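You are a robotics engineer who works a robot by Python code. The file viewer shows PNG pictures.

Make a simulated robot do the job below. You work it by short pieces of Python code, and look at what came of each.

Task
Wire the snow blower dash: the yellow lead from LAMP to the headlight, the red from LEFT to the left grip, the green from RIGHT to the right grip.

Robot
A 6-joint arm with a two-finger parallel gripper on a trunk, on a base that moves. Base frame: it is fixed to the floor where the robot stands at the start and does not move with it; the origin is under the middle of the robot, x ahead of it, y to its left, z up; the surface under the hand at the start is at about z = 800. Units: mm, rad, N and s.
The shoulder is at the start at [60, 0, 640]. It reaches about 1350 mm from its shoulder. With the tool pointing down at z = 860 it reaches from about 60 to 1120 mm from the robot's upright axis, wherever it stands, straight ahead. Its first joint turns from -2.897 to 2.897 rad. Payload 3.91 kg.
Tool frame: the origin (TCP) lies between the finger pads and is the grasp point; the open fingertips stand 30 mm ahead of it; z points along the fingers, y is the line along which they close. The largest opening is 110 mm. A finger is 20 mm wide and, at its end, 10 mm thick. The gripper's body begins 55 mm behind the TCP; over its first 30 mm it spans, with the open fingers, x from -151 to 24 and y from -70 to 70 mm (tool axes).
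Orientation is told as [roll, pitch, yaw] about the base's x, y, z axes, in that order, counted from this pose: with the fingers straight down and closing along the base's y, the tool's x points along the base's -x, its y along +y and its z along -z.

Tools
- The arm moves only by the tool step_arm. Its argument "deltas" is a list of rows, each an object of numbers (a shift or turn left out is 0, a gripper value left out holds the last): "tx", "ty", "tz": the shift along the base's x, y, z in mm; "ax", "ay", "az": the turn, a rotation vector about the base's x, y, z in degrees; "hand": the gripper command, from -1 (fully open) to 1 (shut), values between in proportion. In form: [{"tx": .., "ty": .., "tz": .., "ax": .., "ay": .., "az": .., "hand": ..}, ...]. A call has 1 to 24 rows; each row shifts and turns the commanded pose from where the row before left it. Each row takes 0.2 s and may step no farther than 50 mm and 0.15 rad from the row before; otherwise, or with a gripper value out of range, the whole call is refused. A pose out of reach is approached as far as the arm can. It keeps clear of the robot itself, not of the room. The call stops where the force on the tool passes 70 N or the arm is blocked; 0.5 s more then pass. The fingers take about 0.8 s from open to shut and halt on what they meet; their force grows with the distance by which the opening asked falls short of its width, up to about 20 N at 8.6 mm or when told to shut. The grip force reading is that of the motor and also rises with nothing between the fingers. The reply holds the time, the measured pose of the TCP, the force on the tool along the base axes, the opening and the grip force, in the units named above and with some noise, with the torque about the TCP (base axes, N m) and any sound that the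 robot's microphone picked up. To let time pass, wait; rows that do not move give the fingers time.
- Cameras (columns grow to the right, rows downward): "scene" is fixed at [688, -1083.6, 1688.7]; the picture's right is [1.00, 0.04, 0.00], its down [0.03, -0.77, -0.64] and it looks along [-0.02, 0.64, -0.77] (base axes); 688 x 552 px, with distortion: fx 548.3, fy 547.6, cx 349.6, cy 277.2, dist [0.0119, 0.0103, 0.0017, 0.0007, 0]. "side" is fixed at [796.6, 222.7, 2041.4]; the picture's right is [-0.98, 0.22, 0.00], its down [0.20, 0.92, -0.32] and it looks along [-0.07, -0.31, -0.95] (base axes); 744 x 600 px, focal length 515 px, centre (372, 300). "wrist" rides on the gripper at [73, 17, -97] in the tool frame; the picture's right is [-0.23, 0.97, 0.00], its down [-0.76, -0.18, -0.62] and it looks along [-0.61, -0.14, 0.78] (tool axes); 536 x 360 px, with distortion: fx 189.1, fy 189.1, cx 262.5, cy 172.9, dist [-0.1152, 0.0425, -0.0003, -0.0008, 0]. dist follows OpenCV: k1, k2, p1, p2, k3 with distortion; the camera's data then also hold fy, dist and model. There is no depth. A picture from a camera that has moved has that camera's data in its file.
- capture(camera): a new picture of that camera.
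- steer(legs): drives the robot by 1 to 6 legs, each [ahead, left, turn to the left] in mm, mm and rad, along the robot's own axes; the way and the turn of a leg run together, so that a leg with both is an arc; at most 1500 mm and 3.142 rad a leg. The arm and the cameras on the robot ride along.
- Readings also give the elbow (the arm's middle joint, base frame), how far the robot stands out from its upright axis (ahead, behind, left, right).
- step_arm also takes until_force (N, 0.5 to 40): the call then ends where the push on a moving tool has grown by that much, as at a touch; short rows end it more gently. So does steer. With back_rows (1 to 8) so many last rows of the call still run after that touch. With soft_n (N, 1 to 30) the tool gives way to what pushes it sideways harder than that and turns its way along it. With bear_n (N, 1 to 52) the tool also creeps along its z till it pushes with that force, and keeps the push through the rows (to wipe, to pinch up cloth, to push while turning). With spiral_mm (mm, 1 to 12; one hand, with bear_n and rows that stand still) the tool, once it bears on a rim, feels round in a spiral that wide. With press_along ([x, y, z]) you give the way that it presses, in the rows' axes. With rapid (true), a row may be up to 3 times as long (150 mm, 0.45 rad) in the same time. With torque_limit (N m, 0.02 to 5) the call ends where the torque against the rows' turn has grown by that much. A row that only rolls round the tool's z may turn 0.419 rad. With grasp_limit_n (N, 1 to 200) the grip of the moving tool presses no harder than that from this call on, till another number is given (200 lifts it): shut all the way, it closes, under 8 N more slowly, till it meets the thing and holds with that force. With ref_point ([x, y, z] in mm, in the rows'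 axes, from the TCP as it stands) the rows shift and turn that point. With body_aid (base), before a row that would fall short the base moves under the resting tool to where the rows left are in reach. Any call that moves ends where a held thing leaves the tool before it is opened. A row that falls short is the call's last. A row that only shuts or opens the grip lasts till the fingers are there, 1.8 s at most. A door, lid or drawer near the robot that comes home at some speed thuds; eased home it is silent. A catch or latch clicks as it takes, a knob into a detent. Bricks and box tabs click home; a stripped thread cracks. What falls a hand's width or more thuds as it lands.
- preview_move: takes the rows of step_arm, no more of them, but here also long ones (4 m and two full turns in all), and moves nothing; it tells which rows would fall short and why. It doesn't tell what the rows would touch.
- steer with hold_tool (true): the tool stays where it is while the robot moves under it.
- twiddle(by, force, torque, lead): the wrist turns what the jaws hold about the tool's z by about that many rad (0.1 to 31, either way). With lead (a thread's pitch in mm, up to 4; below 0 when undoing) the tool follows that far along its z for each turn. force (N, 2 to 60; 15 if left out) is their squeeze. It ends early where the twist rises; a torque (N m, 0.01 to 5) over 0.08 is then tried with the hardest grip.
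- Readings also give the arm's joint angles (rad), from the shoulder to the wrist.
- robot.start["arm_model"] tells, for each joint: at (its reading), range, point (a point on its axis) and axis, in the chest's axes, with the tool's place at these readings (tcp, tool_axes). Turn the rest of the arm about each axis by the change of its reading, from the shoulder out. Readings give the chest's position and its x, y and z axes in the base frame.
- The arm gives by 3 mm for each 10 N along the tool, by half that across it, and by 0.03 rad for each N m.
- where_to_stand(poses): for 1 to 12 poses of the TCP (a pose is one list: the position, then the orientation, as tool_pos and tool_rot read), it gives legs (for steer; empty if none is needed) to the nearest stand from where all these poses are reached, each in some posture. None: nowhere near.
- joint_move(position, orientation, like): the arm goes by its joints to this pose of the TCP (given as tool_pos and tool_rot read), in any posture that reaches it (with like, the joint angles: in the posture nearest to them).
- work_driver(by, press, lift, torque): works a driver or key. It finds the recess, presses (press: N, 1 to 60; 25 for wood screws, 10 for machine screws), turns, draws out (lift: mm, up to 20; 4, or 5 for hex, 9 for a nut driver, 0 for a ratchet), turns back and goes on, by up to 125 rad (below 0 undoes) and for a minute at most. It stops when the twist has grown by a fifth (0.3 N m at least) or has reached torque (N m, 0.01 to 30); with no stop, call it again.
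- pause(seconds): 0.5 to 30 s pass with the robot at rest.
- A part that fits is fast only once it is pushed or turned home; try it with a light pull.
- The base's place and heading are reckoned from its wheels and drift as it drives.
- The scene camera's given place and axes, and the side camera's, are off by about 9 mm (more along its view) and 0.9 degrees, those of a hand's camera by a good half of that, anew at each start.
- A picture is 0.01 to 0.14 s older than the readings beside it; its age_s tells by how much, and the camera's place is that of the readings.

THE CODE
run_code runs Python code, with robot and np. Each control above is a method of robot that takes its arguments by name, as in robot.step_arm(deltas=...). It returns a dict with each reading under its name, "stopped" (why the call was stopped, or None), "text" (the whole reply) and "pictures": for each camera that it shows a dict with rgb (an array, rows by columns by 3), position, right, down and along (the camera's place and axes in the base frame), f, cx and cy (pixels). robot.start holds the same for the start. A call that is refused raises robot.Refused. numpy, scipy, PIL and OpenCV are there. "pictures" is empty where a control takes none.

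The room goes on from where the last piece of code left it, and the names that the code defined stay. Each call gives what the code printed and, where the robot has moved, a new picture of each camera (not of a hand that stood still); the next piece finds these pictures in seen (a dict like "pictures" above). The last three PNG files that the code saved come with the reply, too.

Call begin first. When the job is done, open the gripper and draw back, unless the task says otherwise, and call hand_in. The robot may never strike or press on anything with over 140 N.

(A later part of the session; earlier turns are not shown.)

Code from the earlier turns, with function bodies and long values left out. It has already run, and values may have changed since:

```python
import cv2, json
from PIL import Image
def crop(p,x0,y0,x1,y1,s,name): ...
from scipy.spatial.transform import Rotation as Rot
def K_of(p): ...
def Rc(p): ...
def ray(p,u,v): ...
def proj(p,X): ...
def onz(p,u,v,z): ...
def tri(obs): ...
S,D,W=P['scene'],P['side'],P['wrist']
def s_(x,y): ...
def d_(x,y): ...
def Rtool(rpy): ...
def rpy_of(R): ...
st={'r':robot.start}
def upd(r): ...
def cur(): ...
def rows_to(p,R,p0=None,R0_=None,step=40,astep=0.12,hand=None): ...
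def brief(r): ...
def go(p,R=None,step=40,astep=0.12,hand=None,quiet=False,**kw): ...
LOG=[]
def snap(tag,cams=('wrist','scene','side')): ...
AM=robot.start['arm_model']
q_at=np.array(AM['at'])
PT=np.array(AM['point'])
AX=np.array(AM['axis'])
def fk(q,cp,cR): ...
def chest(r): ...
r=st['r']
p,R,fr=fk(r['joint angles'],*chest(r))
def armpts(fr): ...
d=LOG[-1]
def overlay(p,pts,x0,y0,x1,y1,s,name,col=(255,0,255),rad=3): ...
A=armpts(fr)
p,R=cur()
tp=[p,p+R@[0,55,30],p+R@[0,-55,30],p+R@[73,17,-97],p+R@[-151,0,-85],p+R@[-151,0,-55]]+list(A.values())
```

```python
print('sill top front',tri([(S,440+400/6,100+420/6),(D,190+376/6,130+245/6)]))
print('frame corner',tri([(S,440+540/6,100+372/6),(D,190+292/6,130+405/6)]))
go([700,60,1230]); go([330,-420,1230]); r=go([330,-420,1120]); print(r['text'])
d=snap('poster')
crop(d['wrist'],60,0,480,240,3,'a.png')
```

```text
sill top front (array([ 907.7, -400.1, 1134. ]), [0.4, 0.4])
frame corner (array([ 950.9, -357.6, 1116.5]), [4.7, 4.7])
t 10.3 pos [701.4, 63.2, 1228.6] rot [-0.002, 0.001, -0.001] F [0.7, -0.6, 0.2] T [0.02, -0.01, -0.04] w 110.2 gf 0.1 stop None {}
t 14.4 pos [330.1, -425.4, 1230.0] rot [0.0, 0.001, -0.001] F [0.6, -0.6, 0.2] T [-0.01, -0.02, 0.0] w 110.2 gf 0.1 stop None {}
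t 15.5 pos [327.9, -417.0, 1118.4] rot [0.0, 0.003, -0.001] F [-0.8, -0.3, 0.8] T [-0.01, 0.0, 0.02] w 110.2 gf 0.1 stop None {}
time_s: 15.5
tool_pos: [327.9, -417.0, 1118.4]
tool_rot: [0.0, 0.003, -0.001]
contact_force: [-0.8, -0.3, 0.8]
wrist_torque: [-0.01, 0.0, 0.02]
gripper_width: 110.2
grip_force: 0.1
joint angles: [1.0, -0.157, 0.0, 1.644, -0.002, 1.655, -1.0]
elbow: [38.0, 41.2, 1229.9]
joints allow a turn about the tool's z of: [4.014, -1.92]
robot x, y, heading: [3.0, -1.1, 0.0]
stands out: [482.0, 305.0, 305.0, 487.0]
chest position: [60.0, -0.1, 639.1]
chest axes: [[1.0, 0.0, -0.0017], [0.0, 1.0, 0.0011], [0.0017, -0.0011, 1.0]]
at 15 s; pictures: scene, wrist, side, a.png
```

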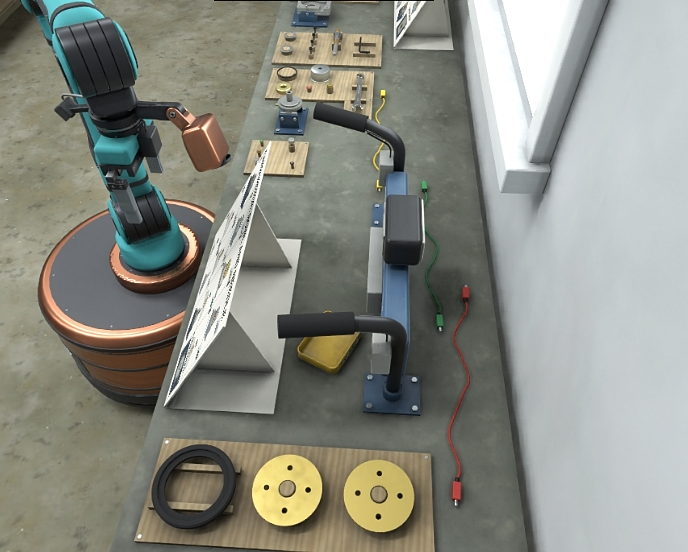

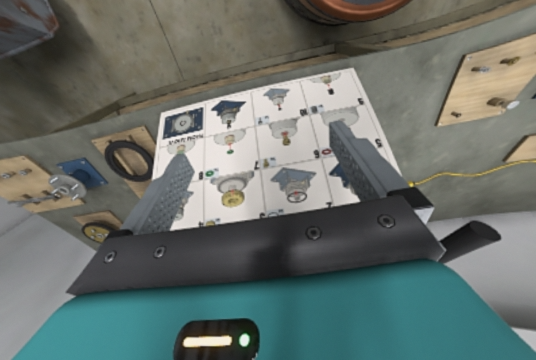

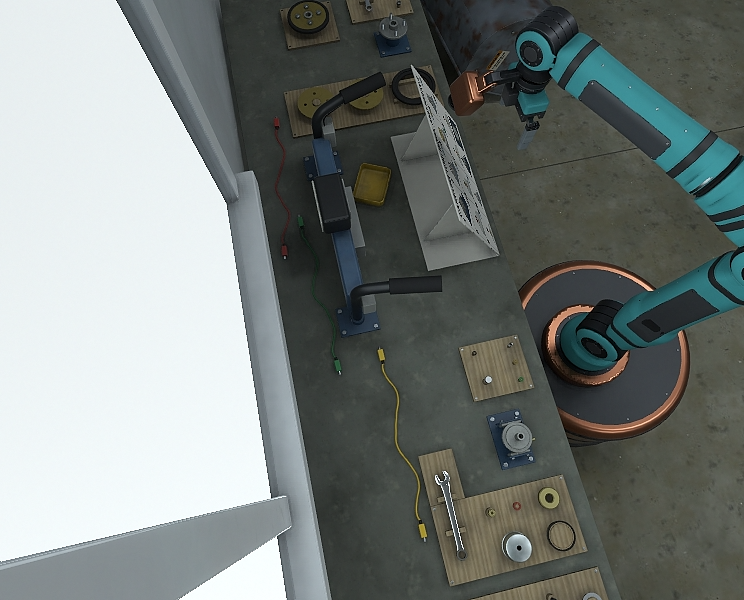

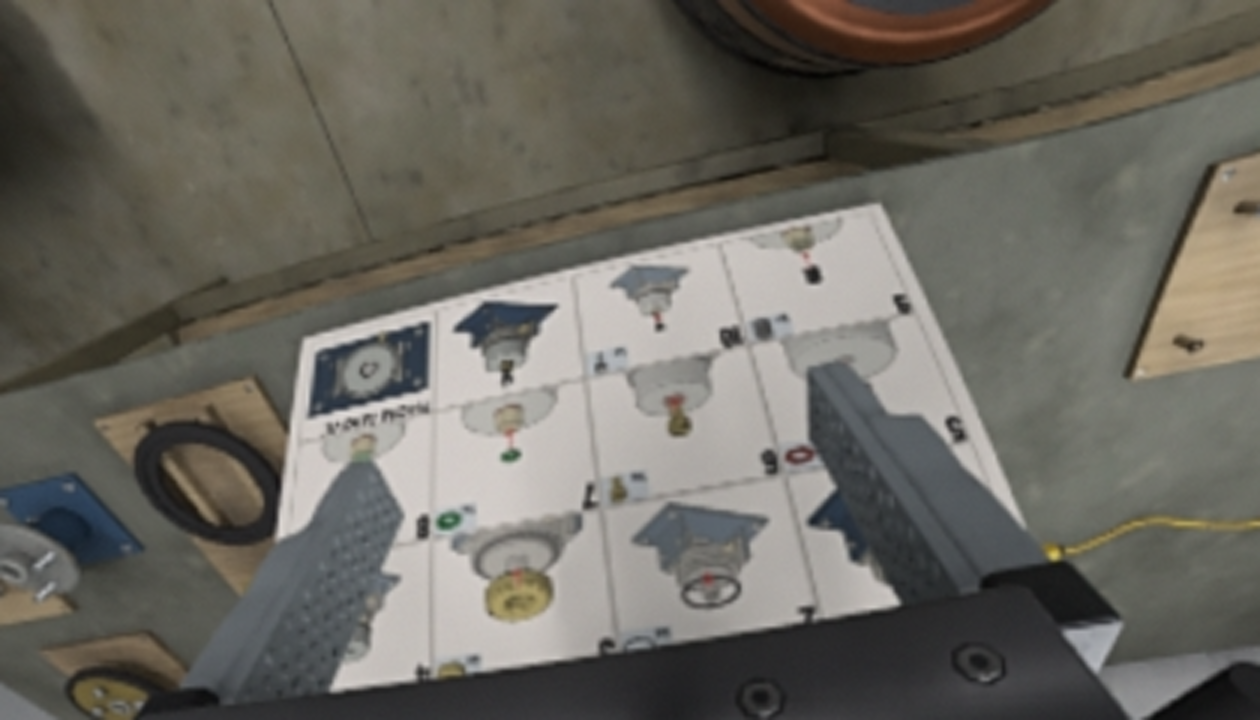

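```python
def settle(p,R,n=2,tol=0.6,**kw):
    for i in range(n+1):
        p0,Rr=cur()
        if i>0 and np.linalg.norm(p0-p)<tol and Rot.from_matrix(R@Rr.T).magnitude()<0.003: break
        r=go(p,R,quiet=True,**kw)
        if r['stopped']: break
    return st['r']
def snap(tag,cams=('wrist','scene','side'),wait=True):
    if wait: upd(robot.pause(seconds=0.5))
    d={'tag':tag,'r':{k:v for k,v in st['r'].items() if k!='pictures'}}
    for c in cams: d[c]=robot.capture(camera=c)['pictures'][c]
    LOG.append(d); return d
go([330,-420,1230]); go([660,100,1230])
CAL=[]
for p,rpy in [([660,100,1020],[0,0,0]),([680,120,900],[0,0,0]),([700,120,950],[0,0,0.8]),([760,130,950],[0,0,1.57]),([760,130,900],[0,0,2.3]),
              ([740,130,950],[0,0,1.0]),([700,130,950],[0,0,-0.8]),([740,100,950],[0,0,-1.57]),([680,130,950],[0,0.35,0]),([660,130,950],[0,-0.3,0]),([680,130,950],[0.35,0,0]),([680,130,950],[-0.35,0,0])]:
    r=go(p,Rtool(rpy))
    if r['stopped']: break
    CAL.append(snap('cal'))
def sheet(ims,n,name,s=1):
    h,w=ims[0].shape[:2]; m=int(np.ceil(len(ims)/n)); o=np.zeros((m*h,n*w,3),np.uint8)
    for i,im in enumerate(ims): o[i//n*h:(i//n+1)*h,i%n*w:(i%n+1)*w]=im
    Image.fromarray(cv2.resize(o,None,fx=s,fy=s,interpolation=cv2.INTER_CUBIC)).save(name)
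sheet([c['wrist']['rgb'][:260] for c in CAL],3,'a.png')
```

```text
t 16.5 pos [331.7, -419.7, 1233.6] rot [-0.002, 0.001, -0.001] F [0.3, -1.1, -0.4] T [0.02, 0.03, 0.03] w 110.2 gf 0.0 stop None {}
t 20.8 pos [660.3, 101.3, 1227.8] rot [0.003, 0.001, 0.0] F [1.1, -0.5, -0.1] T [0.03, -0.02, 0.02] w 110.2 gf 0.2 stop None {}
t 22.6 pos [657.5, 98.7, 1022.5] rot [0.001, 0.001, 0.0] F [-0.3, -0.2, 0.7] T [0.0, 0.0, 0.02] w 110.2 gf 0.1 stop None {}
t 24.3 pos [680.6, 122.5, 897.6] rot [-0.009, 0.005, 0.0] F [-0.1, -0.2, -0.3] T [-0.04, -0.01, -0.01] w 110.2 gf 0.0 stop None {}
t 26.7 pos [700.6, 119.4, 951.2] rot [0.001, -0.005, 0.805] F [0.9, 0.7, -0.2] T [0.01, 0.0, -0.01] w 110.2 gf 0.2 stop None {}
t 29.0 pos [759.7, 129.9, 949.0] rot [0.006, 0.003, 1.565] F [0.0, -0.4, 0.0] T [0.0, 0.02, 0.0] w 110.2 gf 0.1 stop None {}
t 31.5 pos [759.6, 128.8, 899.7] rot [-0.001, -0.006, 2.299] F [1.4, -0.2, -0.3] T [-0.01, -0.03, 0.02] w 110.2 gf 0.1 stop None {}
t 34.6 pos [740.3, 131.6, 949.8] rot [0.0, -0.001, 1.001] F [-0.4, 0.6, 0.5] T [0.02, 0.0, 0.03] w 110.2 gf 0.0 stop None {}
t 38.8 pos [700.6, 127.7, 950.5] rot [-0.001, 0.003, -0.802] F [0.3, 0.7, -0.5] T [0.01, -0.02, 0.03] w 110.2 gf 0.0 stop None {}
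t 41.1 pos [741.0, 100.8, 949.5] rot [-0.006, 0.001, -1.571] F [1.3, -0.5, 0.2] T [0.04, 0.0, 0.02] w 110.2 gf 0.0 stop None {}
t 44.9 pos [679.8, 131.7, 949.4] rot [-0.002, 0.35, -0.008] F [-0.6, -0.9, 0.2] T [-0.03, 0.02, 0.0] w 110.2 gf 0.1 stop None {}
t 47.2 pos [660.6, 128.4, 950.7] rot [-0.004, -0.297, 0.009] F [-0.3, 0.0, 0.4] T [-0.03, 0.02, -0.03] w 110.2 gf 0.2 stop None {}
t 49.2 pos [679.1, 131.0, 949.0] rot [0.354, -0.006, -0.002] F [1.0, 0.9, -0.1] T [0.04, 0.0, 0.01] w 110.2 gf 0.1 stop None {}
t 51.3 pos [680.8, 130.9, 950.3] rot [-0.358, 0.0, -0.004] F [0.0, -1.0, -0.5] T [0.02, 0.03, 0.03] w 110.2 gf 0.1 stop None {}
at 52 s; pictures: scene, wrist, side, a.png
```

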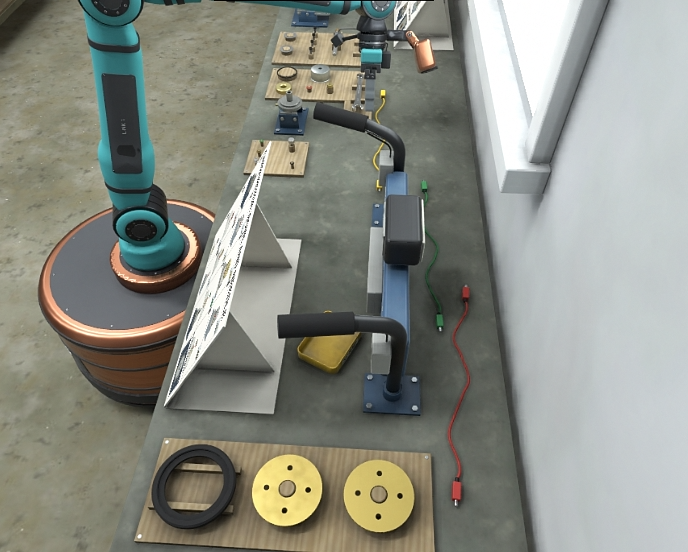

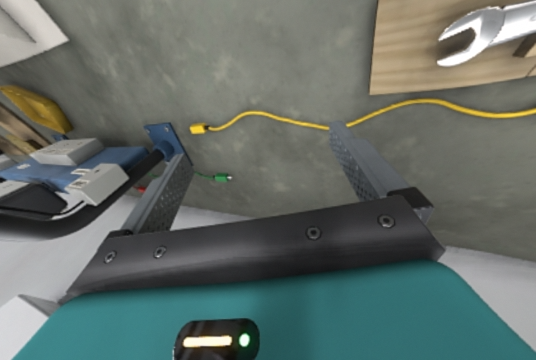

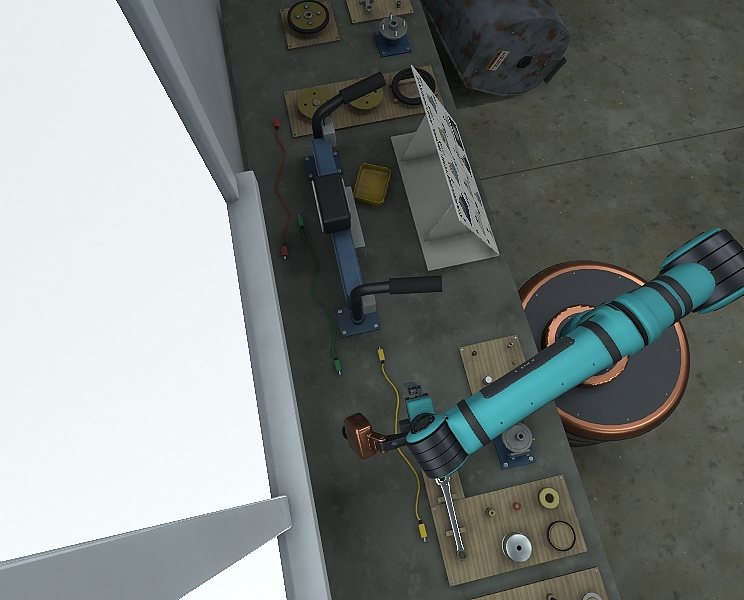

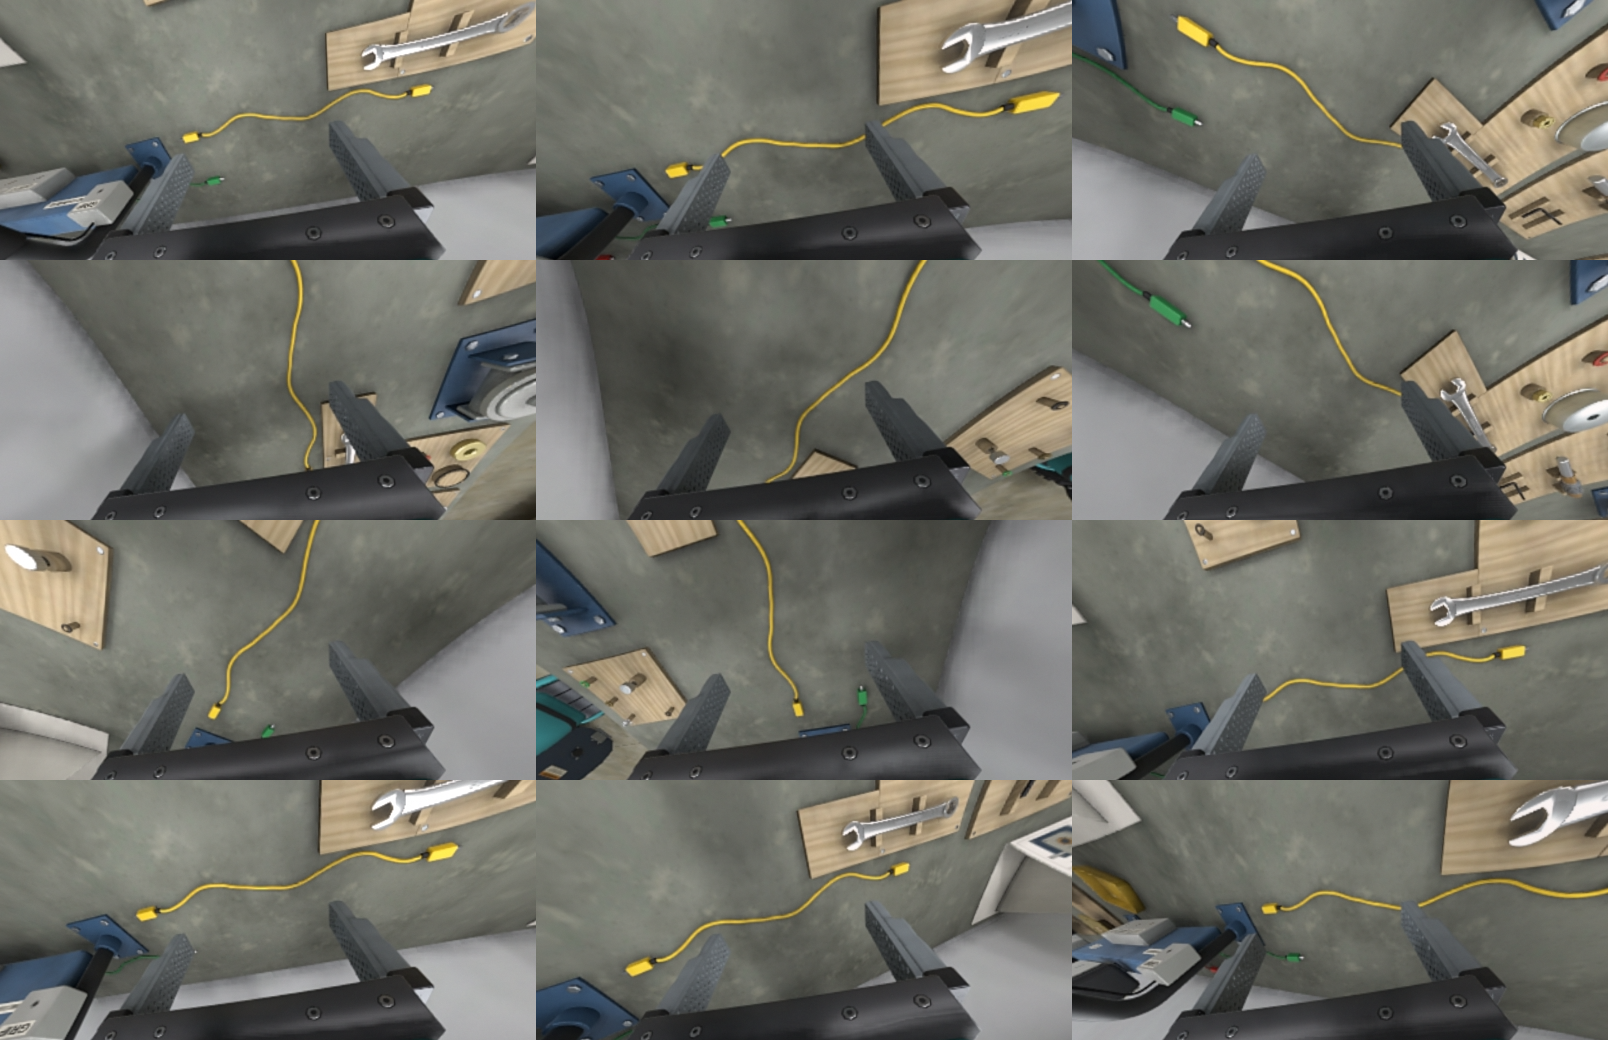

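```python
np.set_printoptions(precision=3,suppress=True)
Ms=[];Rs=[]
for c in CAL:
    r=c['r'];p=np.array(r['tool_pos']);R=Rtool(r['tool_rot']);w=c['wrist']
    Ms.append(R.T@(w['position']-p)); Rs.append(Rc(w)@R)
Ms=np.array(Ms);print(Ms.mean(0),Ms.std(0)); print(np.mean(Rs,0),np.std(Rs,0).max())
M0=Ms.mean(0); RC0=Rot.from_matrix(np.array(Rs)).mean().as_matrix()
def corr(p,x):
    R=Rc(p); U,_,Vt=np.linalg.svd(R); R=U@Vt
    q=dict(p); q['position']=np.array(p['position'])+R.T@x[:3]
    Rn=Rot.from_rotvec(x[3:6]).as_matrix()@R
    q['right'],q['down'],q['along']=Rn; return q
mask=np.ones((360,536),np.uint8)
cv2.fillPoly(mask,[np.array([(0,360),(0,320),(60,285),(100,228),(125,215),(145,178),(172,148),(190,148),(198,170),(186,218),(345,194),(325,155),(324,118),(344,116),(385,165),(400,182),(425,185),(440,208),(450,260),(536,340),(536,360)])],0)
def fproj(p,X):
    Y=(X-p['position'])@Rc(p).T; z=np.maximum(Y[...,2],1e-6); x=Y[...,0]/z;y=Y[...,1]/z; r2=x*x+y*y
    k1,k2,p1,p2,k3=p.get('dist',np.zeros(5)); f=1+k1*r2+k2*r2*r2
    u=(x*f+2*p1*x*y+p2*(r2+2*x*x))*p['f']+p['cx']; v=(y*f+p1*(r2+2*y*y)+2*p2*x*y)*p.get('fy',p['f'])+p['cy']
    bad=Y[...,2]<=1; u=np.where(bad,-1e4,u); return np.stack([u,v],-1)
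def ortho(p,z,x0,x1,y0,y1,res=1.,m=None):
    xs=np.arange(x1,x0,-res);ys=np.arange(y1,y0,-res)
    X,Y=np.meshgrid(xs,ys,indexing='ij'); uv=fproj(p,np.stack([X,Y,np.full_like(X,z)],-1)).astype(np.float32)
    im=cv2.remap(p['rgb'],uv[...,0],uv[...,1],cv2.INTER_CUBIC)
    mm=cv2.remap(m if m is not None else np.ones(p['rgb'].shape[:2],np.uint8),uv[...,0],uv[...,1],cv2.INTER_NEAREST)
    return im*mm[...,None],mm
sheet([ortho(c['wrist'],787,520,950,-120,400,1,mask)[0] for c in CAL],3,'a.png')
```

```text
[ 73.601  17.073 -96.43 ] [0.526 0.588 1.289]
[[-0.227  0.974 -0.   ]
 [-0.762 -0.178 -0.623]
 [-0.607 -0.142  0.782]] 0.0017469320452601998
at 52 s; pictures: a.png
```

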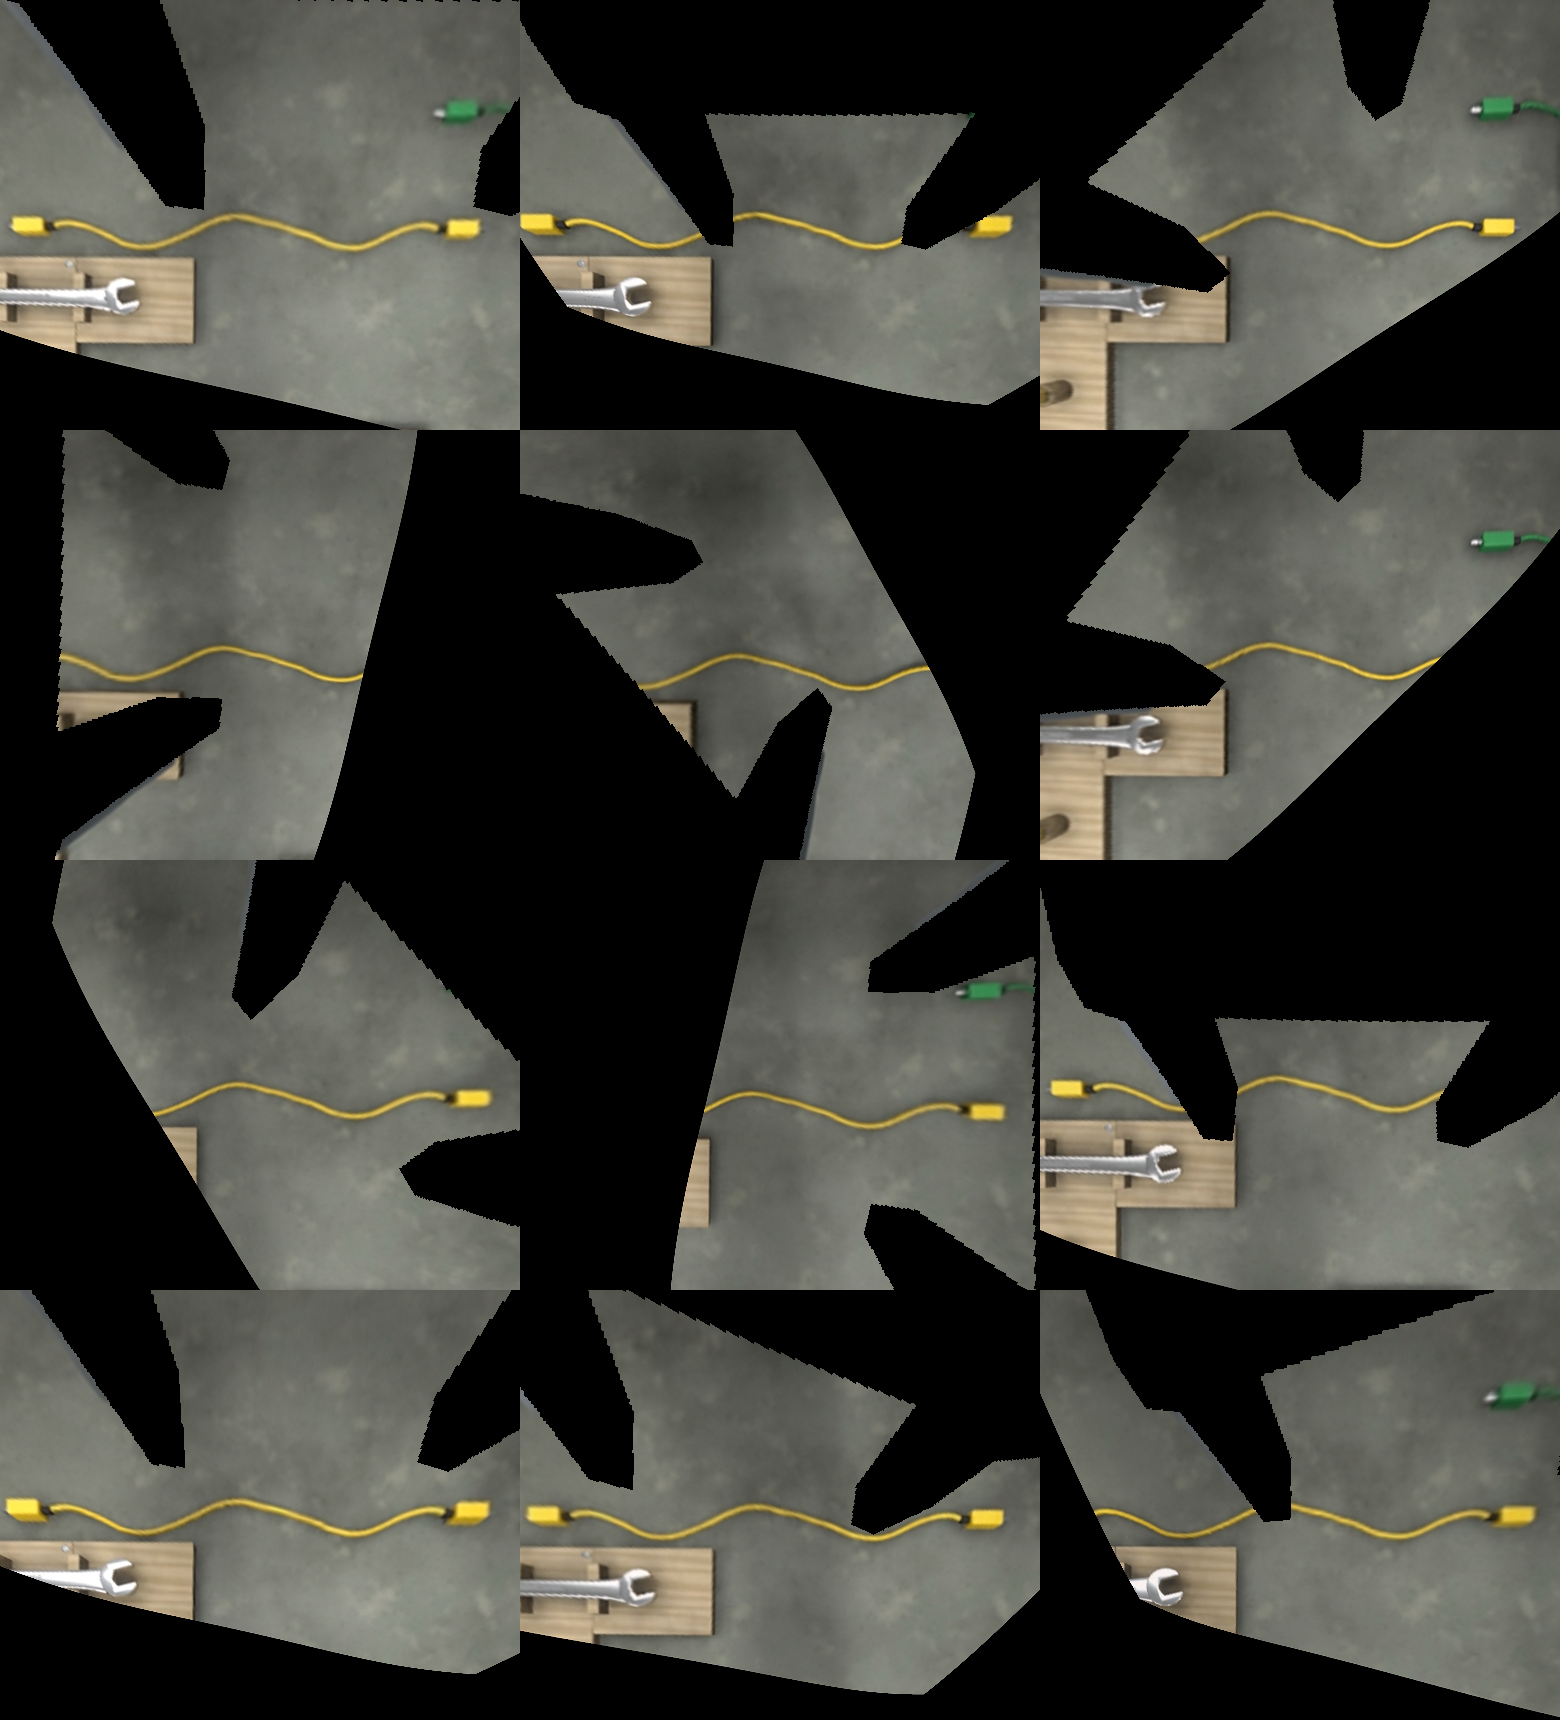

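```python
for i in range(6):
    r=upd(robot.pause(seconds=0.5)); c=robot.capture(camera='wrist'); w=c['pictures']['wrist']
    p=np.array(r['tool_pos']);R=Rtool(r['tool_rot'])
    print(r['tool_pos'],r['tool_rot'],w['position'],R.T@(w['position']-p),r['joint angles'],r['chest position'])
print(c.keys(),c['text'])
print(Ms)
```

```text
[680.7, 130.9, 950.2] [-0.356, 0.001, -0.003] [ 606.8  180.5 1034.9] [ 74.133  16.788 -96.529] [-0.316, 0.099, 0.0, 1.7, -0.339, 1.463, 0.377] [61.7, -0.0, 640.0]
[680.7, 130.9, 950.2] [-0.356, 0.001, -0.003] [ 606.8  180.4 1034.9] [ 74.133  16.694 -96.495] [-0.316, 0.099, 0.0, 1.7, -0.339, 1.463, 0.377] [61.7, -0.0, 640.0]
[680.7, 130.9, 950.2] [-0.356, 0.001, -0.003] [ 606.8  180.4 1034.9] [ 74.133  16.694 -96.495] [-0.316, 0.099, 0.0, 1.7, -0.339, 1.463, 0.377] [61.7, -0.0, 640.0]
[680.7, 130.9, 950.2] [-0.356, 0.001, -0.003] [ 606.8  180.4 1034.9] [ 74.133  16.694 -96.495] [-0.316, 0.099, 0.0, 1.7, -0.339, 1.463, 0.377] [61.7, -0.0, 640.0]
[680.7, 130.9, 950.2] [-0.356, 0.001, -0.003] [ 606.8  180.4 1034.9] [ 74.133  16.694 -96.495] [-0.316, 0.099, 0.0, 1.7, -0.339, 1.463, 0.377] [61.7, -0.0, 640.0]
[680.7, 130.9, 950.2] [-0.356, 0.001, -0.003] [ 606.8  180.4 1034.9] [ 74.133  16.694 -96.495] [-0.316, 0.099, 0.0, 1.7, -0.339, 1.463, 0.377] [61.7, -0.0, 640.0]
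dict_keys(['stopped', 'text', 'taken', 'pictures']) taken
[[ 72.904  17.389 -96.221]
 [ 73.586  17.632 -95.505]
 [ 72.794  17.087 -94.902]
 [ 72.714  16.223 -95.634]
 [ 73.751  16.611 -97.161]
 [ 74.501  17.555 -97.692]
 [ 73.791  17.906 -95.061]
 [ 74.036  16.395 -97.8  ]
 [ 73.527  16.447 -96.612]
 [ 73.811  18.006 -94.927]
 [ 73.669  16.897 -99.241]
 [ 74.133  16.729 -96.401]]
at 55 s; pictures: scene, wrist, side
```

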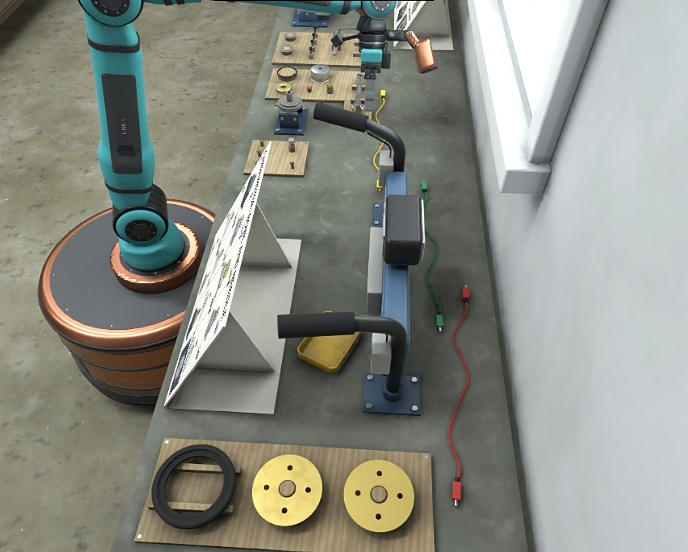

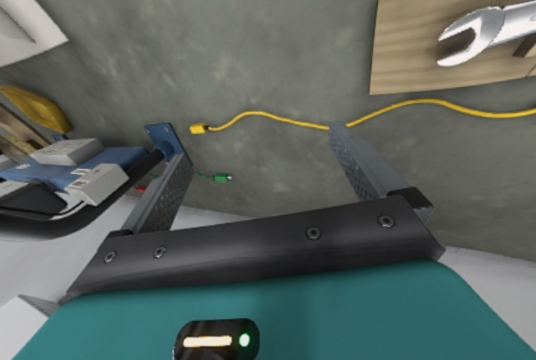

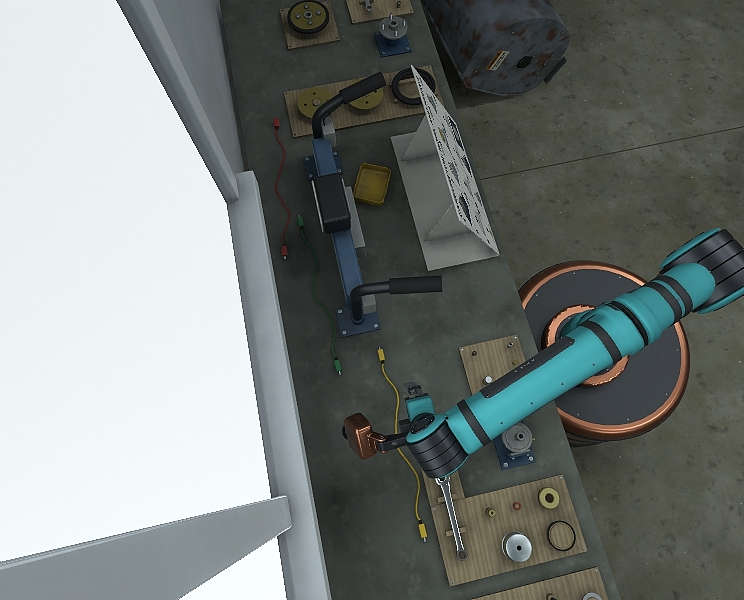

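```python
from scipy.optimize import least_squares
from scipy import ndimage as ndi
BOX=(520,940,-100,400)
def prep(p,z,box=BOX,m=mask):
    im,mm=ortho(p,z,*box,1,m); f=im.astype(np.float32); g=f.mean(2)
    sat=(f.max(2)-f.min(2))/(g+1)
    bad=(sat>0.22)|(mm==0)|(g>185)
    bad=ndi.binary_dilation(ndi.binary_opening(bad,iterations=1),iterations=6)|(mm==0)
    w=(~bad).astype(np.float32); lg=np.log(g+1)
    a=cv2.GaussianBlur(lg*w,(0,0),1.3)/(cv2.GaussianBlur(w,(0,0),1.3)+1e-6); b=cv2.GaussianBlur(lg*w,(0,0),7)/(cv2.GaussianBlur(w,(0,0),7)+1e-6)
    return ((a-b)*w).astype(np.float32),~bad
def match(cams,z,box=BOX,h=18,sr=12,thr=0.75,masks=None):
    PP=[prep(c,z,box,mask if masks is None else masks[i]) for i,c in enumerate(cams)]; out=[]
    H,Wd=PP[0][0].shape
    for i in range(len(cams)):
        for j in range(i+1,len(cams)):
            for a in range(h+sr,H-h-sr,20):
                for b in range(h+sr,Wd-h-sr,20):
                    if not PP[i][1][a-h:a+h+1,b-h:b+h+1].all() or not PP[j][1][a-h-3:a+h+4,b-h-3:b+h+4].all(): continue
                    T=PP[i][0][a-h:a+h+1,b-h:b+h+1]; I=PP[j][0][a-h-sr:a+h+sr+1,b-h-sr:b+h+sr+1]
                    C=cv2.matchTemplate(I,T,cv2.TM_CCOEFF_NORMED); k=np.unravel_index(C.argmax(),C.shape)
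                    if C[k]<thr or min(k)==0 or max(k)==2*sr: continue
                    da=k[0]-sr+0.5*(C[k[0]-1,k[1]]-C[k[0]+1,k[1]])/(C[k[0]-1,k[1]]-2*C[k]+C[k[0]+1,k[1]])
                    db=k[1]-sr+0.5*(C[k[0],k[1]-1]-C[k[0],k[1]+1])/(C[k[0],k[1]-1]-2*C[k]+C[k[0],k[1]+1])
                    X1=np.array([box[1]-a,box[3]-b,z]);X2=X1-[da,db,0]
                    r1=Rc(cams[i])@(X1-cams[i]['position']);r2=Rc(cams[j])@(X2-cams[j]['position'])
                    out.append((i,j,*(r1/r1[2]),*(r2/r2[2])))
    return np.array(out)
def fromtool(c):
    r=c['r'];p=np.array(r['tool_pos']);R=Rtool(r['tool_rot']);q=dict(c['wrist']);q['position']=p+R@M0;q['right'],q['down'],q['along']=RC0@R.T;return q
def resid(cams,z,MT):
    Pp=np.array([c['position'] for c in cams]);RR=np.array([Rc(c) for c in cams]);i=MT[:,0].astype(int);j=MT[:,1].astype(int)
    def hit(k,r):
        dd=np.einsum('nij,ni->nj',RR[k],r); return Pp[k]+dd*((z-Pp[k][:,2])/dd[:,2])[:,None]
    return (hit(i,MT[:,2:5])-hit(j,MT[:,5:8]))[:,:2].ravel()
base=[c['wrist'] for c in CAL]; x=np.r_[np.zeros(6),787.]
for it in range(3):
    MT=match([corr(c,x) for c in base],x[6],sr=12 if it==0 else 6)
    s=least_squares(lambda x:resid([corr(c,x) for c in base],x[6],MT),x,loss='soft_l1',f_scale=0.7,x_scale=[1,1,1,.005,.005,.005,1]); x=s.x
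    print(len(MT),x,np.median(abs(s.fun)),s.fun.std())
xc=x.copy()
b2=[fromtool(c) for c in CAL]
s=least_squares(lambda x:resid([corr(c,x) for c in b2],x[6],MT),x,loss='soft_l1',f_scale=0.7,x_scale=[1,1,1,.005,.005,.005,1]); print('tool',s.x,np.median(abs(s.fun)),s.fun.std()); xt=s.x
```

```text
2441 [  3.984  -0.625   0.142  -0.005  -0.008  -0.003 798.841] 0.4784774446918334 0.7167584120779008
3187 [  4.473  -0.863   0.912  -0.005  -0.006  -0.003 800.313] 0.5192899212732414 0.8019522403790331
3030 [  4.499  -0.871   0.975  -0.005  -0.006  -0.003 799.852] 0.5151078444156099 0.8036961551376572
tool [  4.029  -1.338   0.109  -0.002  -0.008  -0.    800.273] 0.6616086881369156 0.8991642071775455
at 55 s; pictures: none, as the robot has not moved
```

```python
n=len(base)
def pert(c,e):
    q=dict(c);q['position']=c['position']+e[:3];q['right'],q['down'],q['along']=Rc(c)@Rot.from_rotvec(e[3:]).as_matrix().T;return q
def f(x,b):
    E=x[7:].reshape(n,6); cams=[pert(corr(c,x),e) for c,e in zip(b,E)]
    return np.r_[resid(cams,x[6],MT)/0.5/3,(E/[1,1,1,.002,.002,.002]).ravel()]
for b,x0 in ((base,xc),(b2,xt)):
    s=least_squares(f,np.r_[x0,np.zeros(6*n)],args=(b,),loss='soft_l1',x_scale=np.r_[[1,1,1,.005,.005,.005,1],[1,1,1,.002,.002,.002]*n])
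    print(s.x[:7]*[1,1,1,1e3,1e3,1e3,1],np.median(abs(s.fun[:-6*n]))*1.5, 'prior cost',(s.fun[-6*n:]**2).sum()); print(s.x[7:].reshape(n,6)*[1,1,1,1e3,1e3,1e3])
    if b is base: xc2=s.x[:7].copy()
    else: xt2=s.x[:7].copy()
print(np.array([np.r_[a['position']-b['position'],1e3*Rot.from_matrix(Rc(a).T@Rc(b)).as_rotvec()] for a,b in zip(base,b2)]))
```

```text
[  4.84   -0.051   2.698  -5.449  -7.414  -1.769 802.707] 0.15077948855496714 prior cost 36.70453776340321
[[ 0.815 -0.245 -1.637  1.878 -0.131  0.409]
 [ 0.735  0.07   1.144 -1.134 -0.013 -2.126]
 [ 0.074 -0.381  0.884  0.303 -1.646  0.499]
 [-0.722 -0.442  0.598  0.638 -1.312 -0.336]
 [ 0.158 -0.224 -0.237  5.362 -2.069 -1.424]
 [-0.383  0.122 -1.345 -0.029 -1.14   1.634]
 [-0.747  0.507  1.287  1.938 -0.182 -0.193]
 [-0.405  0.151 -1.1    4.268 -0.337  0.631]
 [ 0.133  0.201 -0.148  0.772  0.248  0.423]
 [-0.198 -0.439  0.571  1.146 -0.453  0.526]
 [ 0.393  0.536 -1.34   1.504  0.177 -0.277]
 [ 0.162  0.158  0.385  0.32   0.188 -0.224]]
[  4.497  -0.07    1.79   -5.095  -7.692  -1.308 802.32 ] 0.14916485465903406 prior cost 26.426720576320214
[[ 1.358 -0.173 -1.435  1.582 -0.401  1.118]
 [ 0.896  0.571  0.157 -0.413 -0.366  0.14 ]
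 [ 0.327  0.15  -0.607  0.673  0.166 -2.606]
 [-0.108  0.296 -0.144  0.441 -1.677 -1.044]
 [ 0.251 -0.448  0.364  2.265 -1.796  0.279]
 [-1.37  -0.298 -0.015  0.367 -0.872 -0.998]
 [-0.317  0.798  0.028  0.951  1.323  1.118]
 [-0.856 -0.021  0.334  2.833  0.012 -0.621]
 [ 0.029 -0.373 -0.041  0.45   0.226  2.057]
 [ 0.014  0.417 -0.653  2.337 -1.665  0.734]
 [ 0.174 -0.453  1.339  0.858 -0.516  0.351]
 [-0.405 -0.301  0.493  0.208  0.669 -0.955]]
[[ 0.698  0.316 -0.207 -0.661 -0.339  0.72 ]
 [ 0.012  0.552 -0.928  0.384 -1.298  2.561]
 [ 0.552  0.596 -1.526  0.087  2.087 -3.363]
 [ 0.855  0.879 -0.801 -0.578 -0.132 -0.745]
 [ 0.447  0.191  0.731 -3.493  0.651  2.171]
 [-0.892 -0.5    1.261  0.39   0.248 -2.847]
 [ 0.463  0.721 -1.367 -1.84   2.205  1.127]
 [-0.672  0.432  1.374 -1.459  0.728 -1.429]
 [ 0.127 -0.627  0.147 -0.095  0.219  1.86 ]
 [ 0.232  0.929 -1.502  0.707 -1.678  0.139]
 [-0.083 -1.15   2.571 -0.416 -0.476  0.537]
 [-0.532 -0.331  0.093 -0.337  0.472 -0.665]]
at 55 s; pictures: none, as the robot has not moved
```

```python
xw=(xc2+xt2)/2; print(xw)
def toolcam(x):
    q=dict(CAL[0]['wrist']);q['position']=M0.copy();q['right'],q['down'],q['along']=RC0; return corr(q,x)
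def lines(p,segs,x0,y0,x1,y1,s,name=None,col=(255,0,255),im=None,gain=1.):
    src=p['rgb'] if im is None else im
    c=cv2.resize(np.ascontiguousarray(src[y0:y1,x0:x1]),None,fx=s,fy=s,interpolation=cv2.INTER_CUBIC)
    c=np.clip(c*float(gain),0,255).astype(np.uint8)
    for a,b in segs:
        t=np.linspace(0,1,8)[:,None]; uv=fproj(p,np.array(a,float)*(1-t)+np.array(b,float)*t)
        if (abs(uv)>3000).any(): continue
        cv2.polylines(c,[np.round(((uv-[x0,y0]+.5)*s-.5)*16).astype(np.int32)],False,col,1,cv2.LINE_AA,4)
    if name: Image.fromarray(c).save(name)
    return c
def boxsegs(lo,hi,R=np.eye(3),t=np.zeros(3)):
    import itertools
    V=[np.array(v,float) for v in itertools.product(*zip(lo,hi))]
    return [(R@a+t,R@b+t) for i,a in enumerate(V) for b in V[i+1:] if (a!=b).sum()==1]
tc=toolcam(xw); print(tc['position'])
avg=np.mean([c['wrist']['rgb'] for c in CAL],0).astype(np.uint8)
sg=boxsegs([-10,55.1,-10],[10,65.1,30])+boxsegs([-10,-65.1,-10],[10,-55.1,30])
a=lines(tc,sg,130,140,210,230,8,im=avg,gain=1.5); b=lines(tc,sg,315,110,395,200,8,im=avg,gain=1.5)
sheet([a,b],2,'a.png')
a=lines(tc,[],130,140,210,230,8,im=CAL[3]['wrist']['rgb'],gain=1.5); b=lines(tc,[],315,110,395,200,8,im=CAL[7]['wrist']['rgb'],gain=1.5)
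sheet([a,b],2,'b.png')
```

```text
[  4.668  -0.061   2.244  -0.005  -0.008  -0.002 802.513]
[ 71.225  21.312 -94.637]
at 55 s; pictures: a.png, b.png
```

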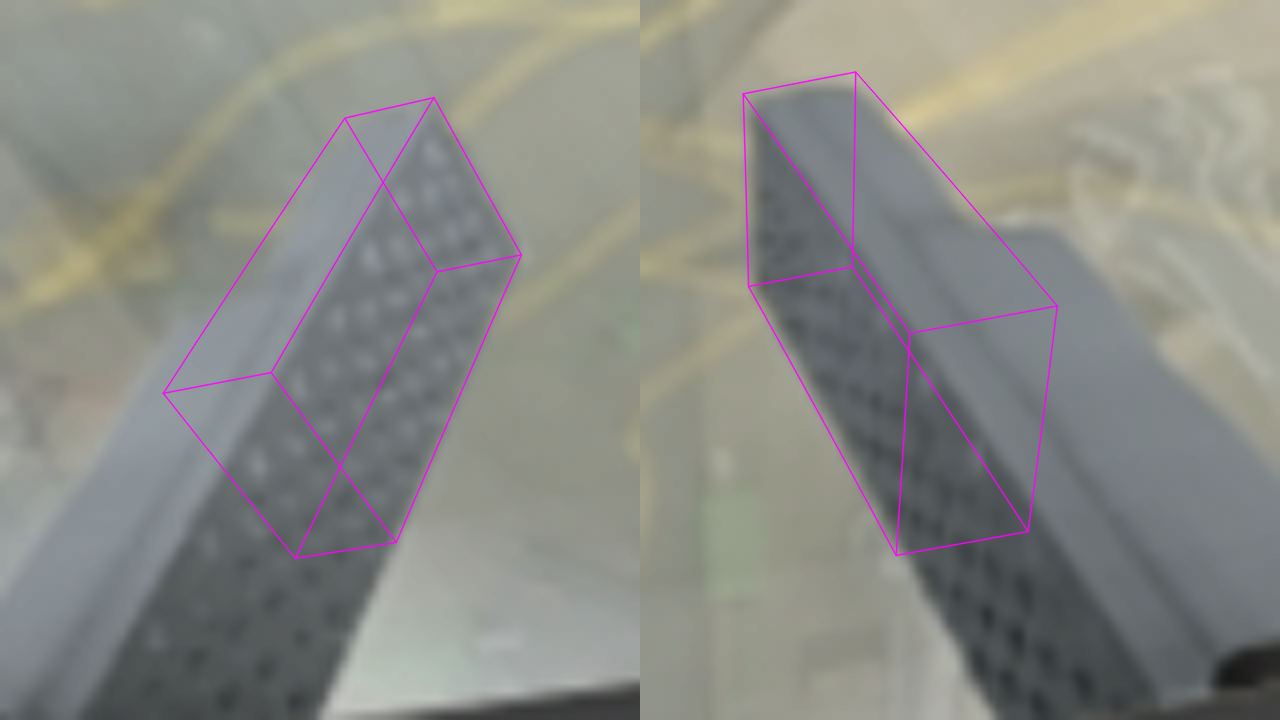

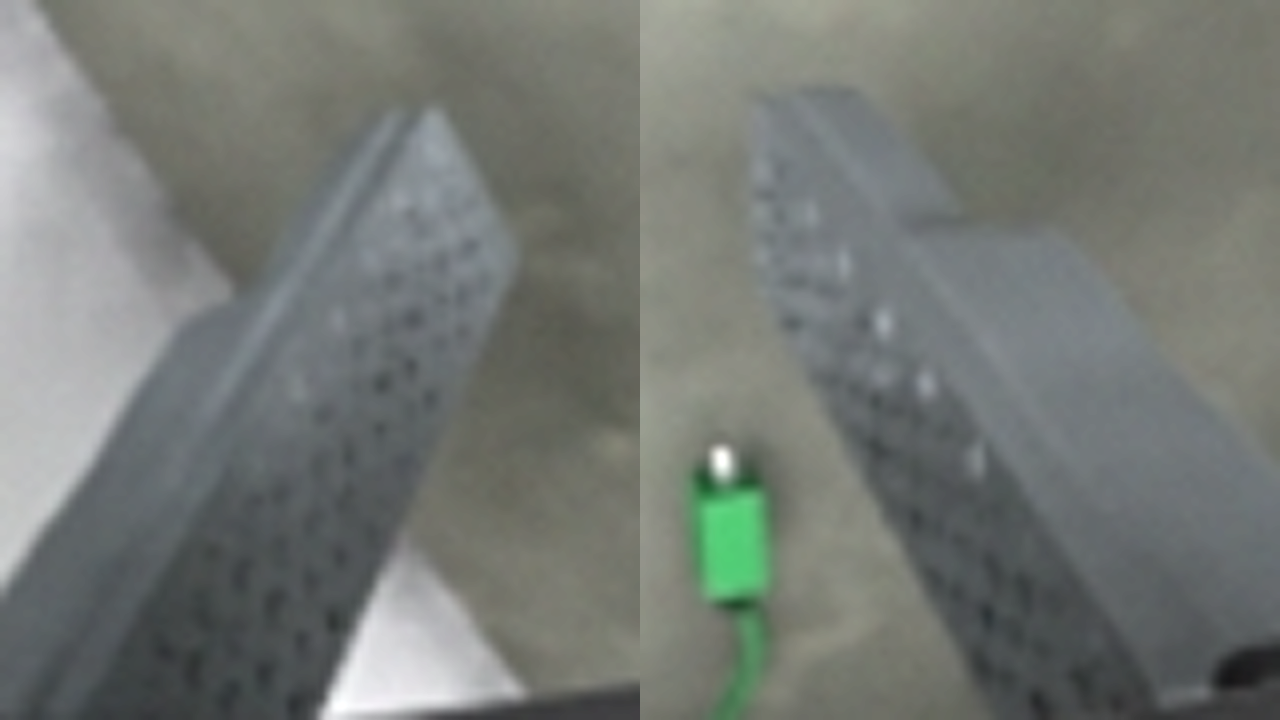

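```python
def wc(d,x=None):
    a=d['wrist'];b=fromtool(d);q=dict(a)
    q['position']=(a['position']+b['position'])/2
    q['right'],q['down'],q['along']=Rot.from_matrix(np.array([Rc(a),Rc(b)])).mean().as_matrix()
    return corr(q,xw if x is None else x)
go([660,100,1150],Rtool([0,0,0]))
V=[]
for p,rpy in [([620,-150,1150],[0,0,0]),([600,-380,1140],[0,0,0]),([600,-600,1150],[0,0,0]),([640,-560,1150],[0,0,1.4]),([640,-250,1150],[0,0,1.4]),([640,-250,1150],[0,0,0]),([640,-250,1150],[0,0,-1.4]),([640,-500,1150],[0,0,-1.4])]:
    r=go(p,Rtool(rpy))
    if r['stopped']: break
    V.append(snap('dash hi'))
sheet([c['wrist']['rgb'][:250] for c in V],2,'a.png',1.5)
```

```text
t 56.6 pos [658.4, 98.3, 1149.7] rot [0.002, -0.001, -0.002] F [1.1, -1.0, -1.2] T [0.01, 0.01, 0.01] w 110.2 gf 0.0 stop None {}
t 59.1 pos [620.6, -149.0, 1149.5] rot [0.002, 0.0, -0.002] F [0.1, -0.4, 0.4] T [-0.01, 0.05, 0.02] w 110.2 gf 0.0 stop None {}
t 61.3 pos [599.1, -379.0, 1141.9] rot [0.002, -0.002, 0.009] F [0.5, -0.9, -0.3] T [-0.01, -0.02, 0.02] w 110.2 gf 0.0 stop None {}
t 63.5 pos [600.9, -601.5, 1150.2] rot [-0.001, -0.003, -0.001] F [-0.3, 1.0, 0.1] T [-0.01, -0.01, -0.01] w 110.2 gf 0.1 stop None {}
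t 66.7 pos [638.7, -558.8, 1149.7] rot [-0.003, 0.004, 1.399] F [-0.2, 0.1, 0.1] T [0.0, -0.03, 0.03] w 110.2 gf 0.0 stop None {}
t 69.4 pos [638.4, -247.8, 1149.7] rot [0.0, 0.004, 1.396] F [0.3, 0.3, 0.2] T [0.03, 0.0, 0.0] w 110.2 gf 0.1 stop None {}
t 72.7 pos [641.9, -253.5, 1151.9] rot [0.007, 0.004, 0.005] F [-0.9, 0.3, 0.6] T [0.02, 0.0, 0.01] w 110.2 gf 0.1 stop None {}
t 76.2 pos [638.0, -247.7, 1148.2] rot [-0.001, -0.007, -1.401] F [-0.9, 1.2, 0.1] T [0.0, 0.03, 0.0] w 110.2 gf 0.1 stop None {}
t 78.7 pos [640.6, -499.5, 1150.2] rot [-0.004, 0.004, -1.398] F [-1.0, 0.4, 1.1] T [-0.01, -0.01, -0.01] w 110.2 gf 0.0 stop None {}
at 79 s; pictures: scene, wrist, side, a.png
```

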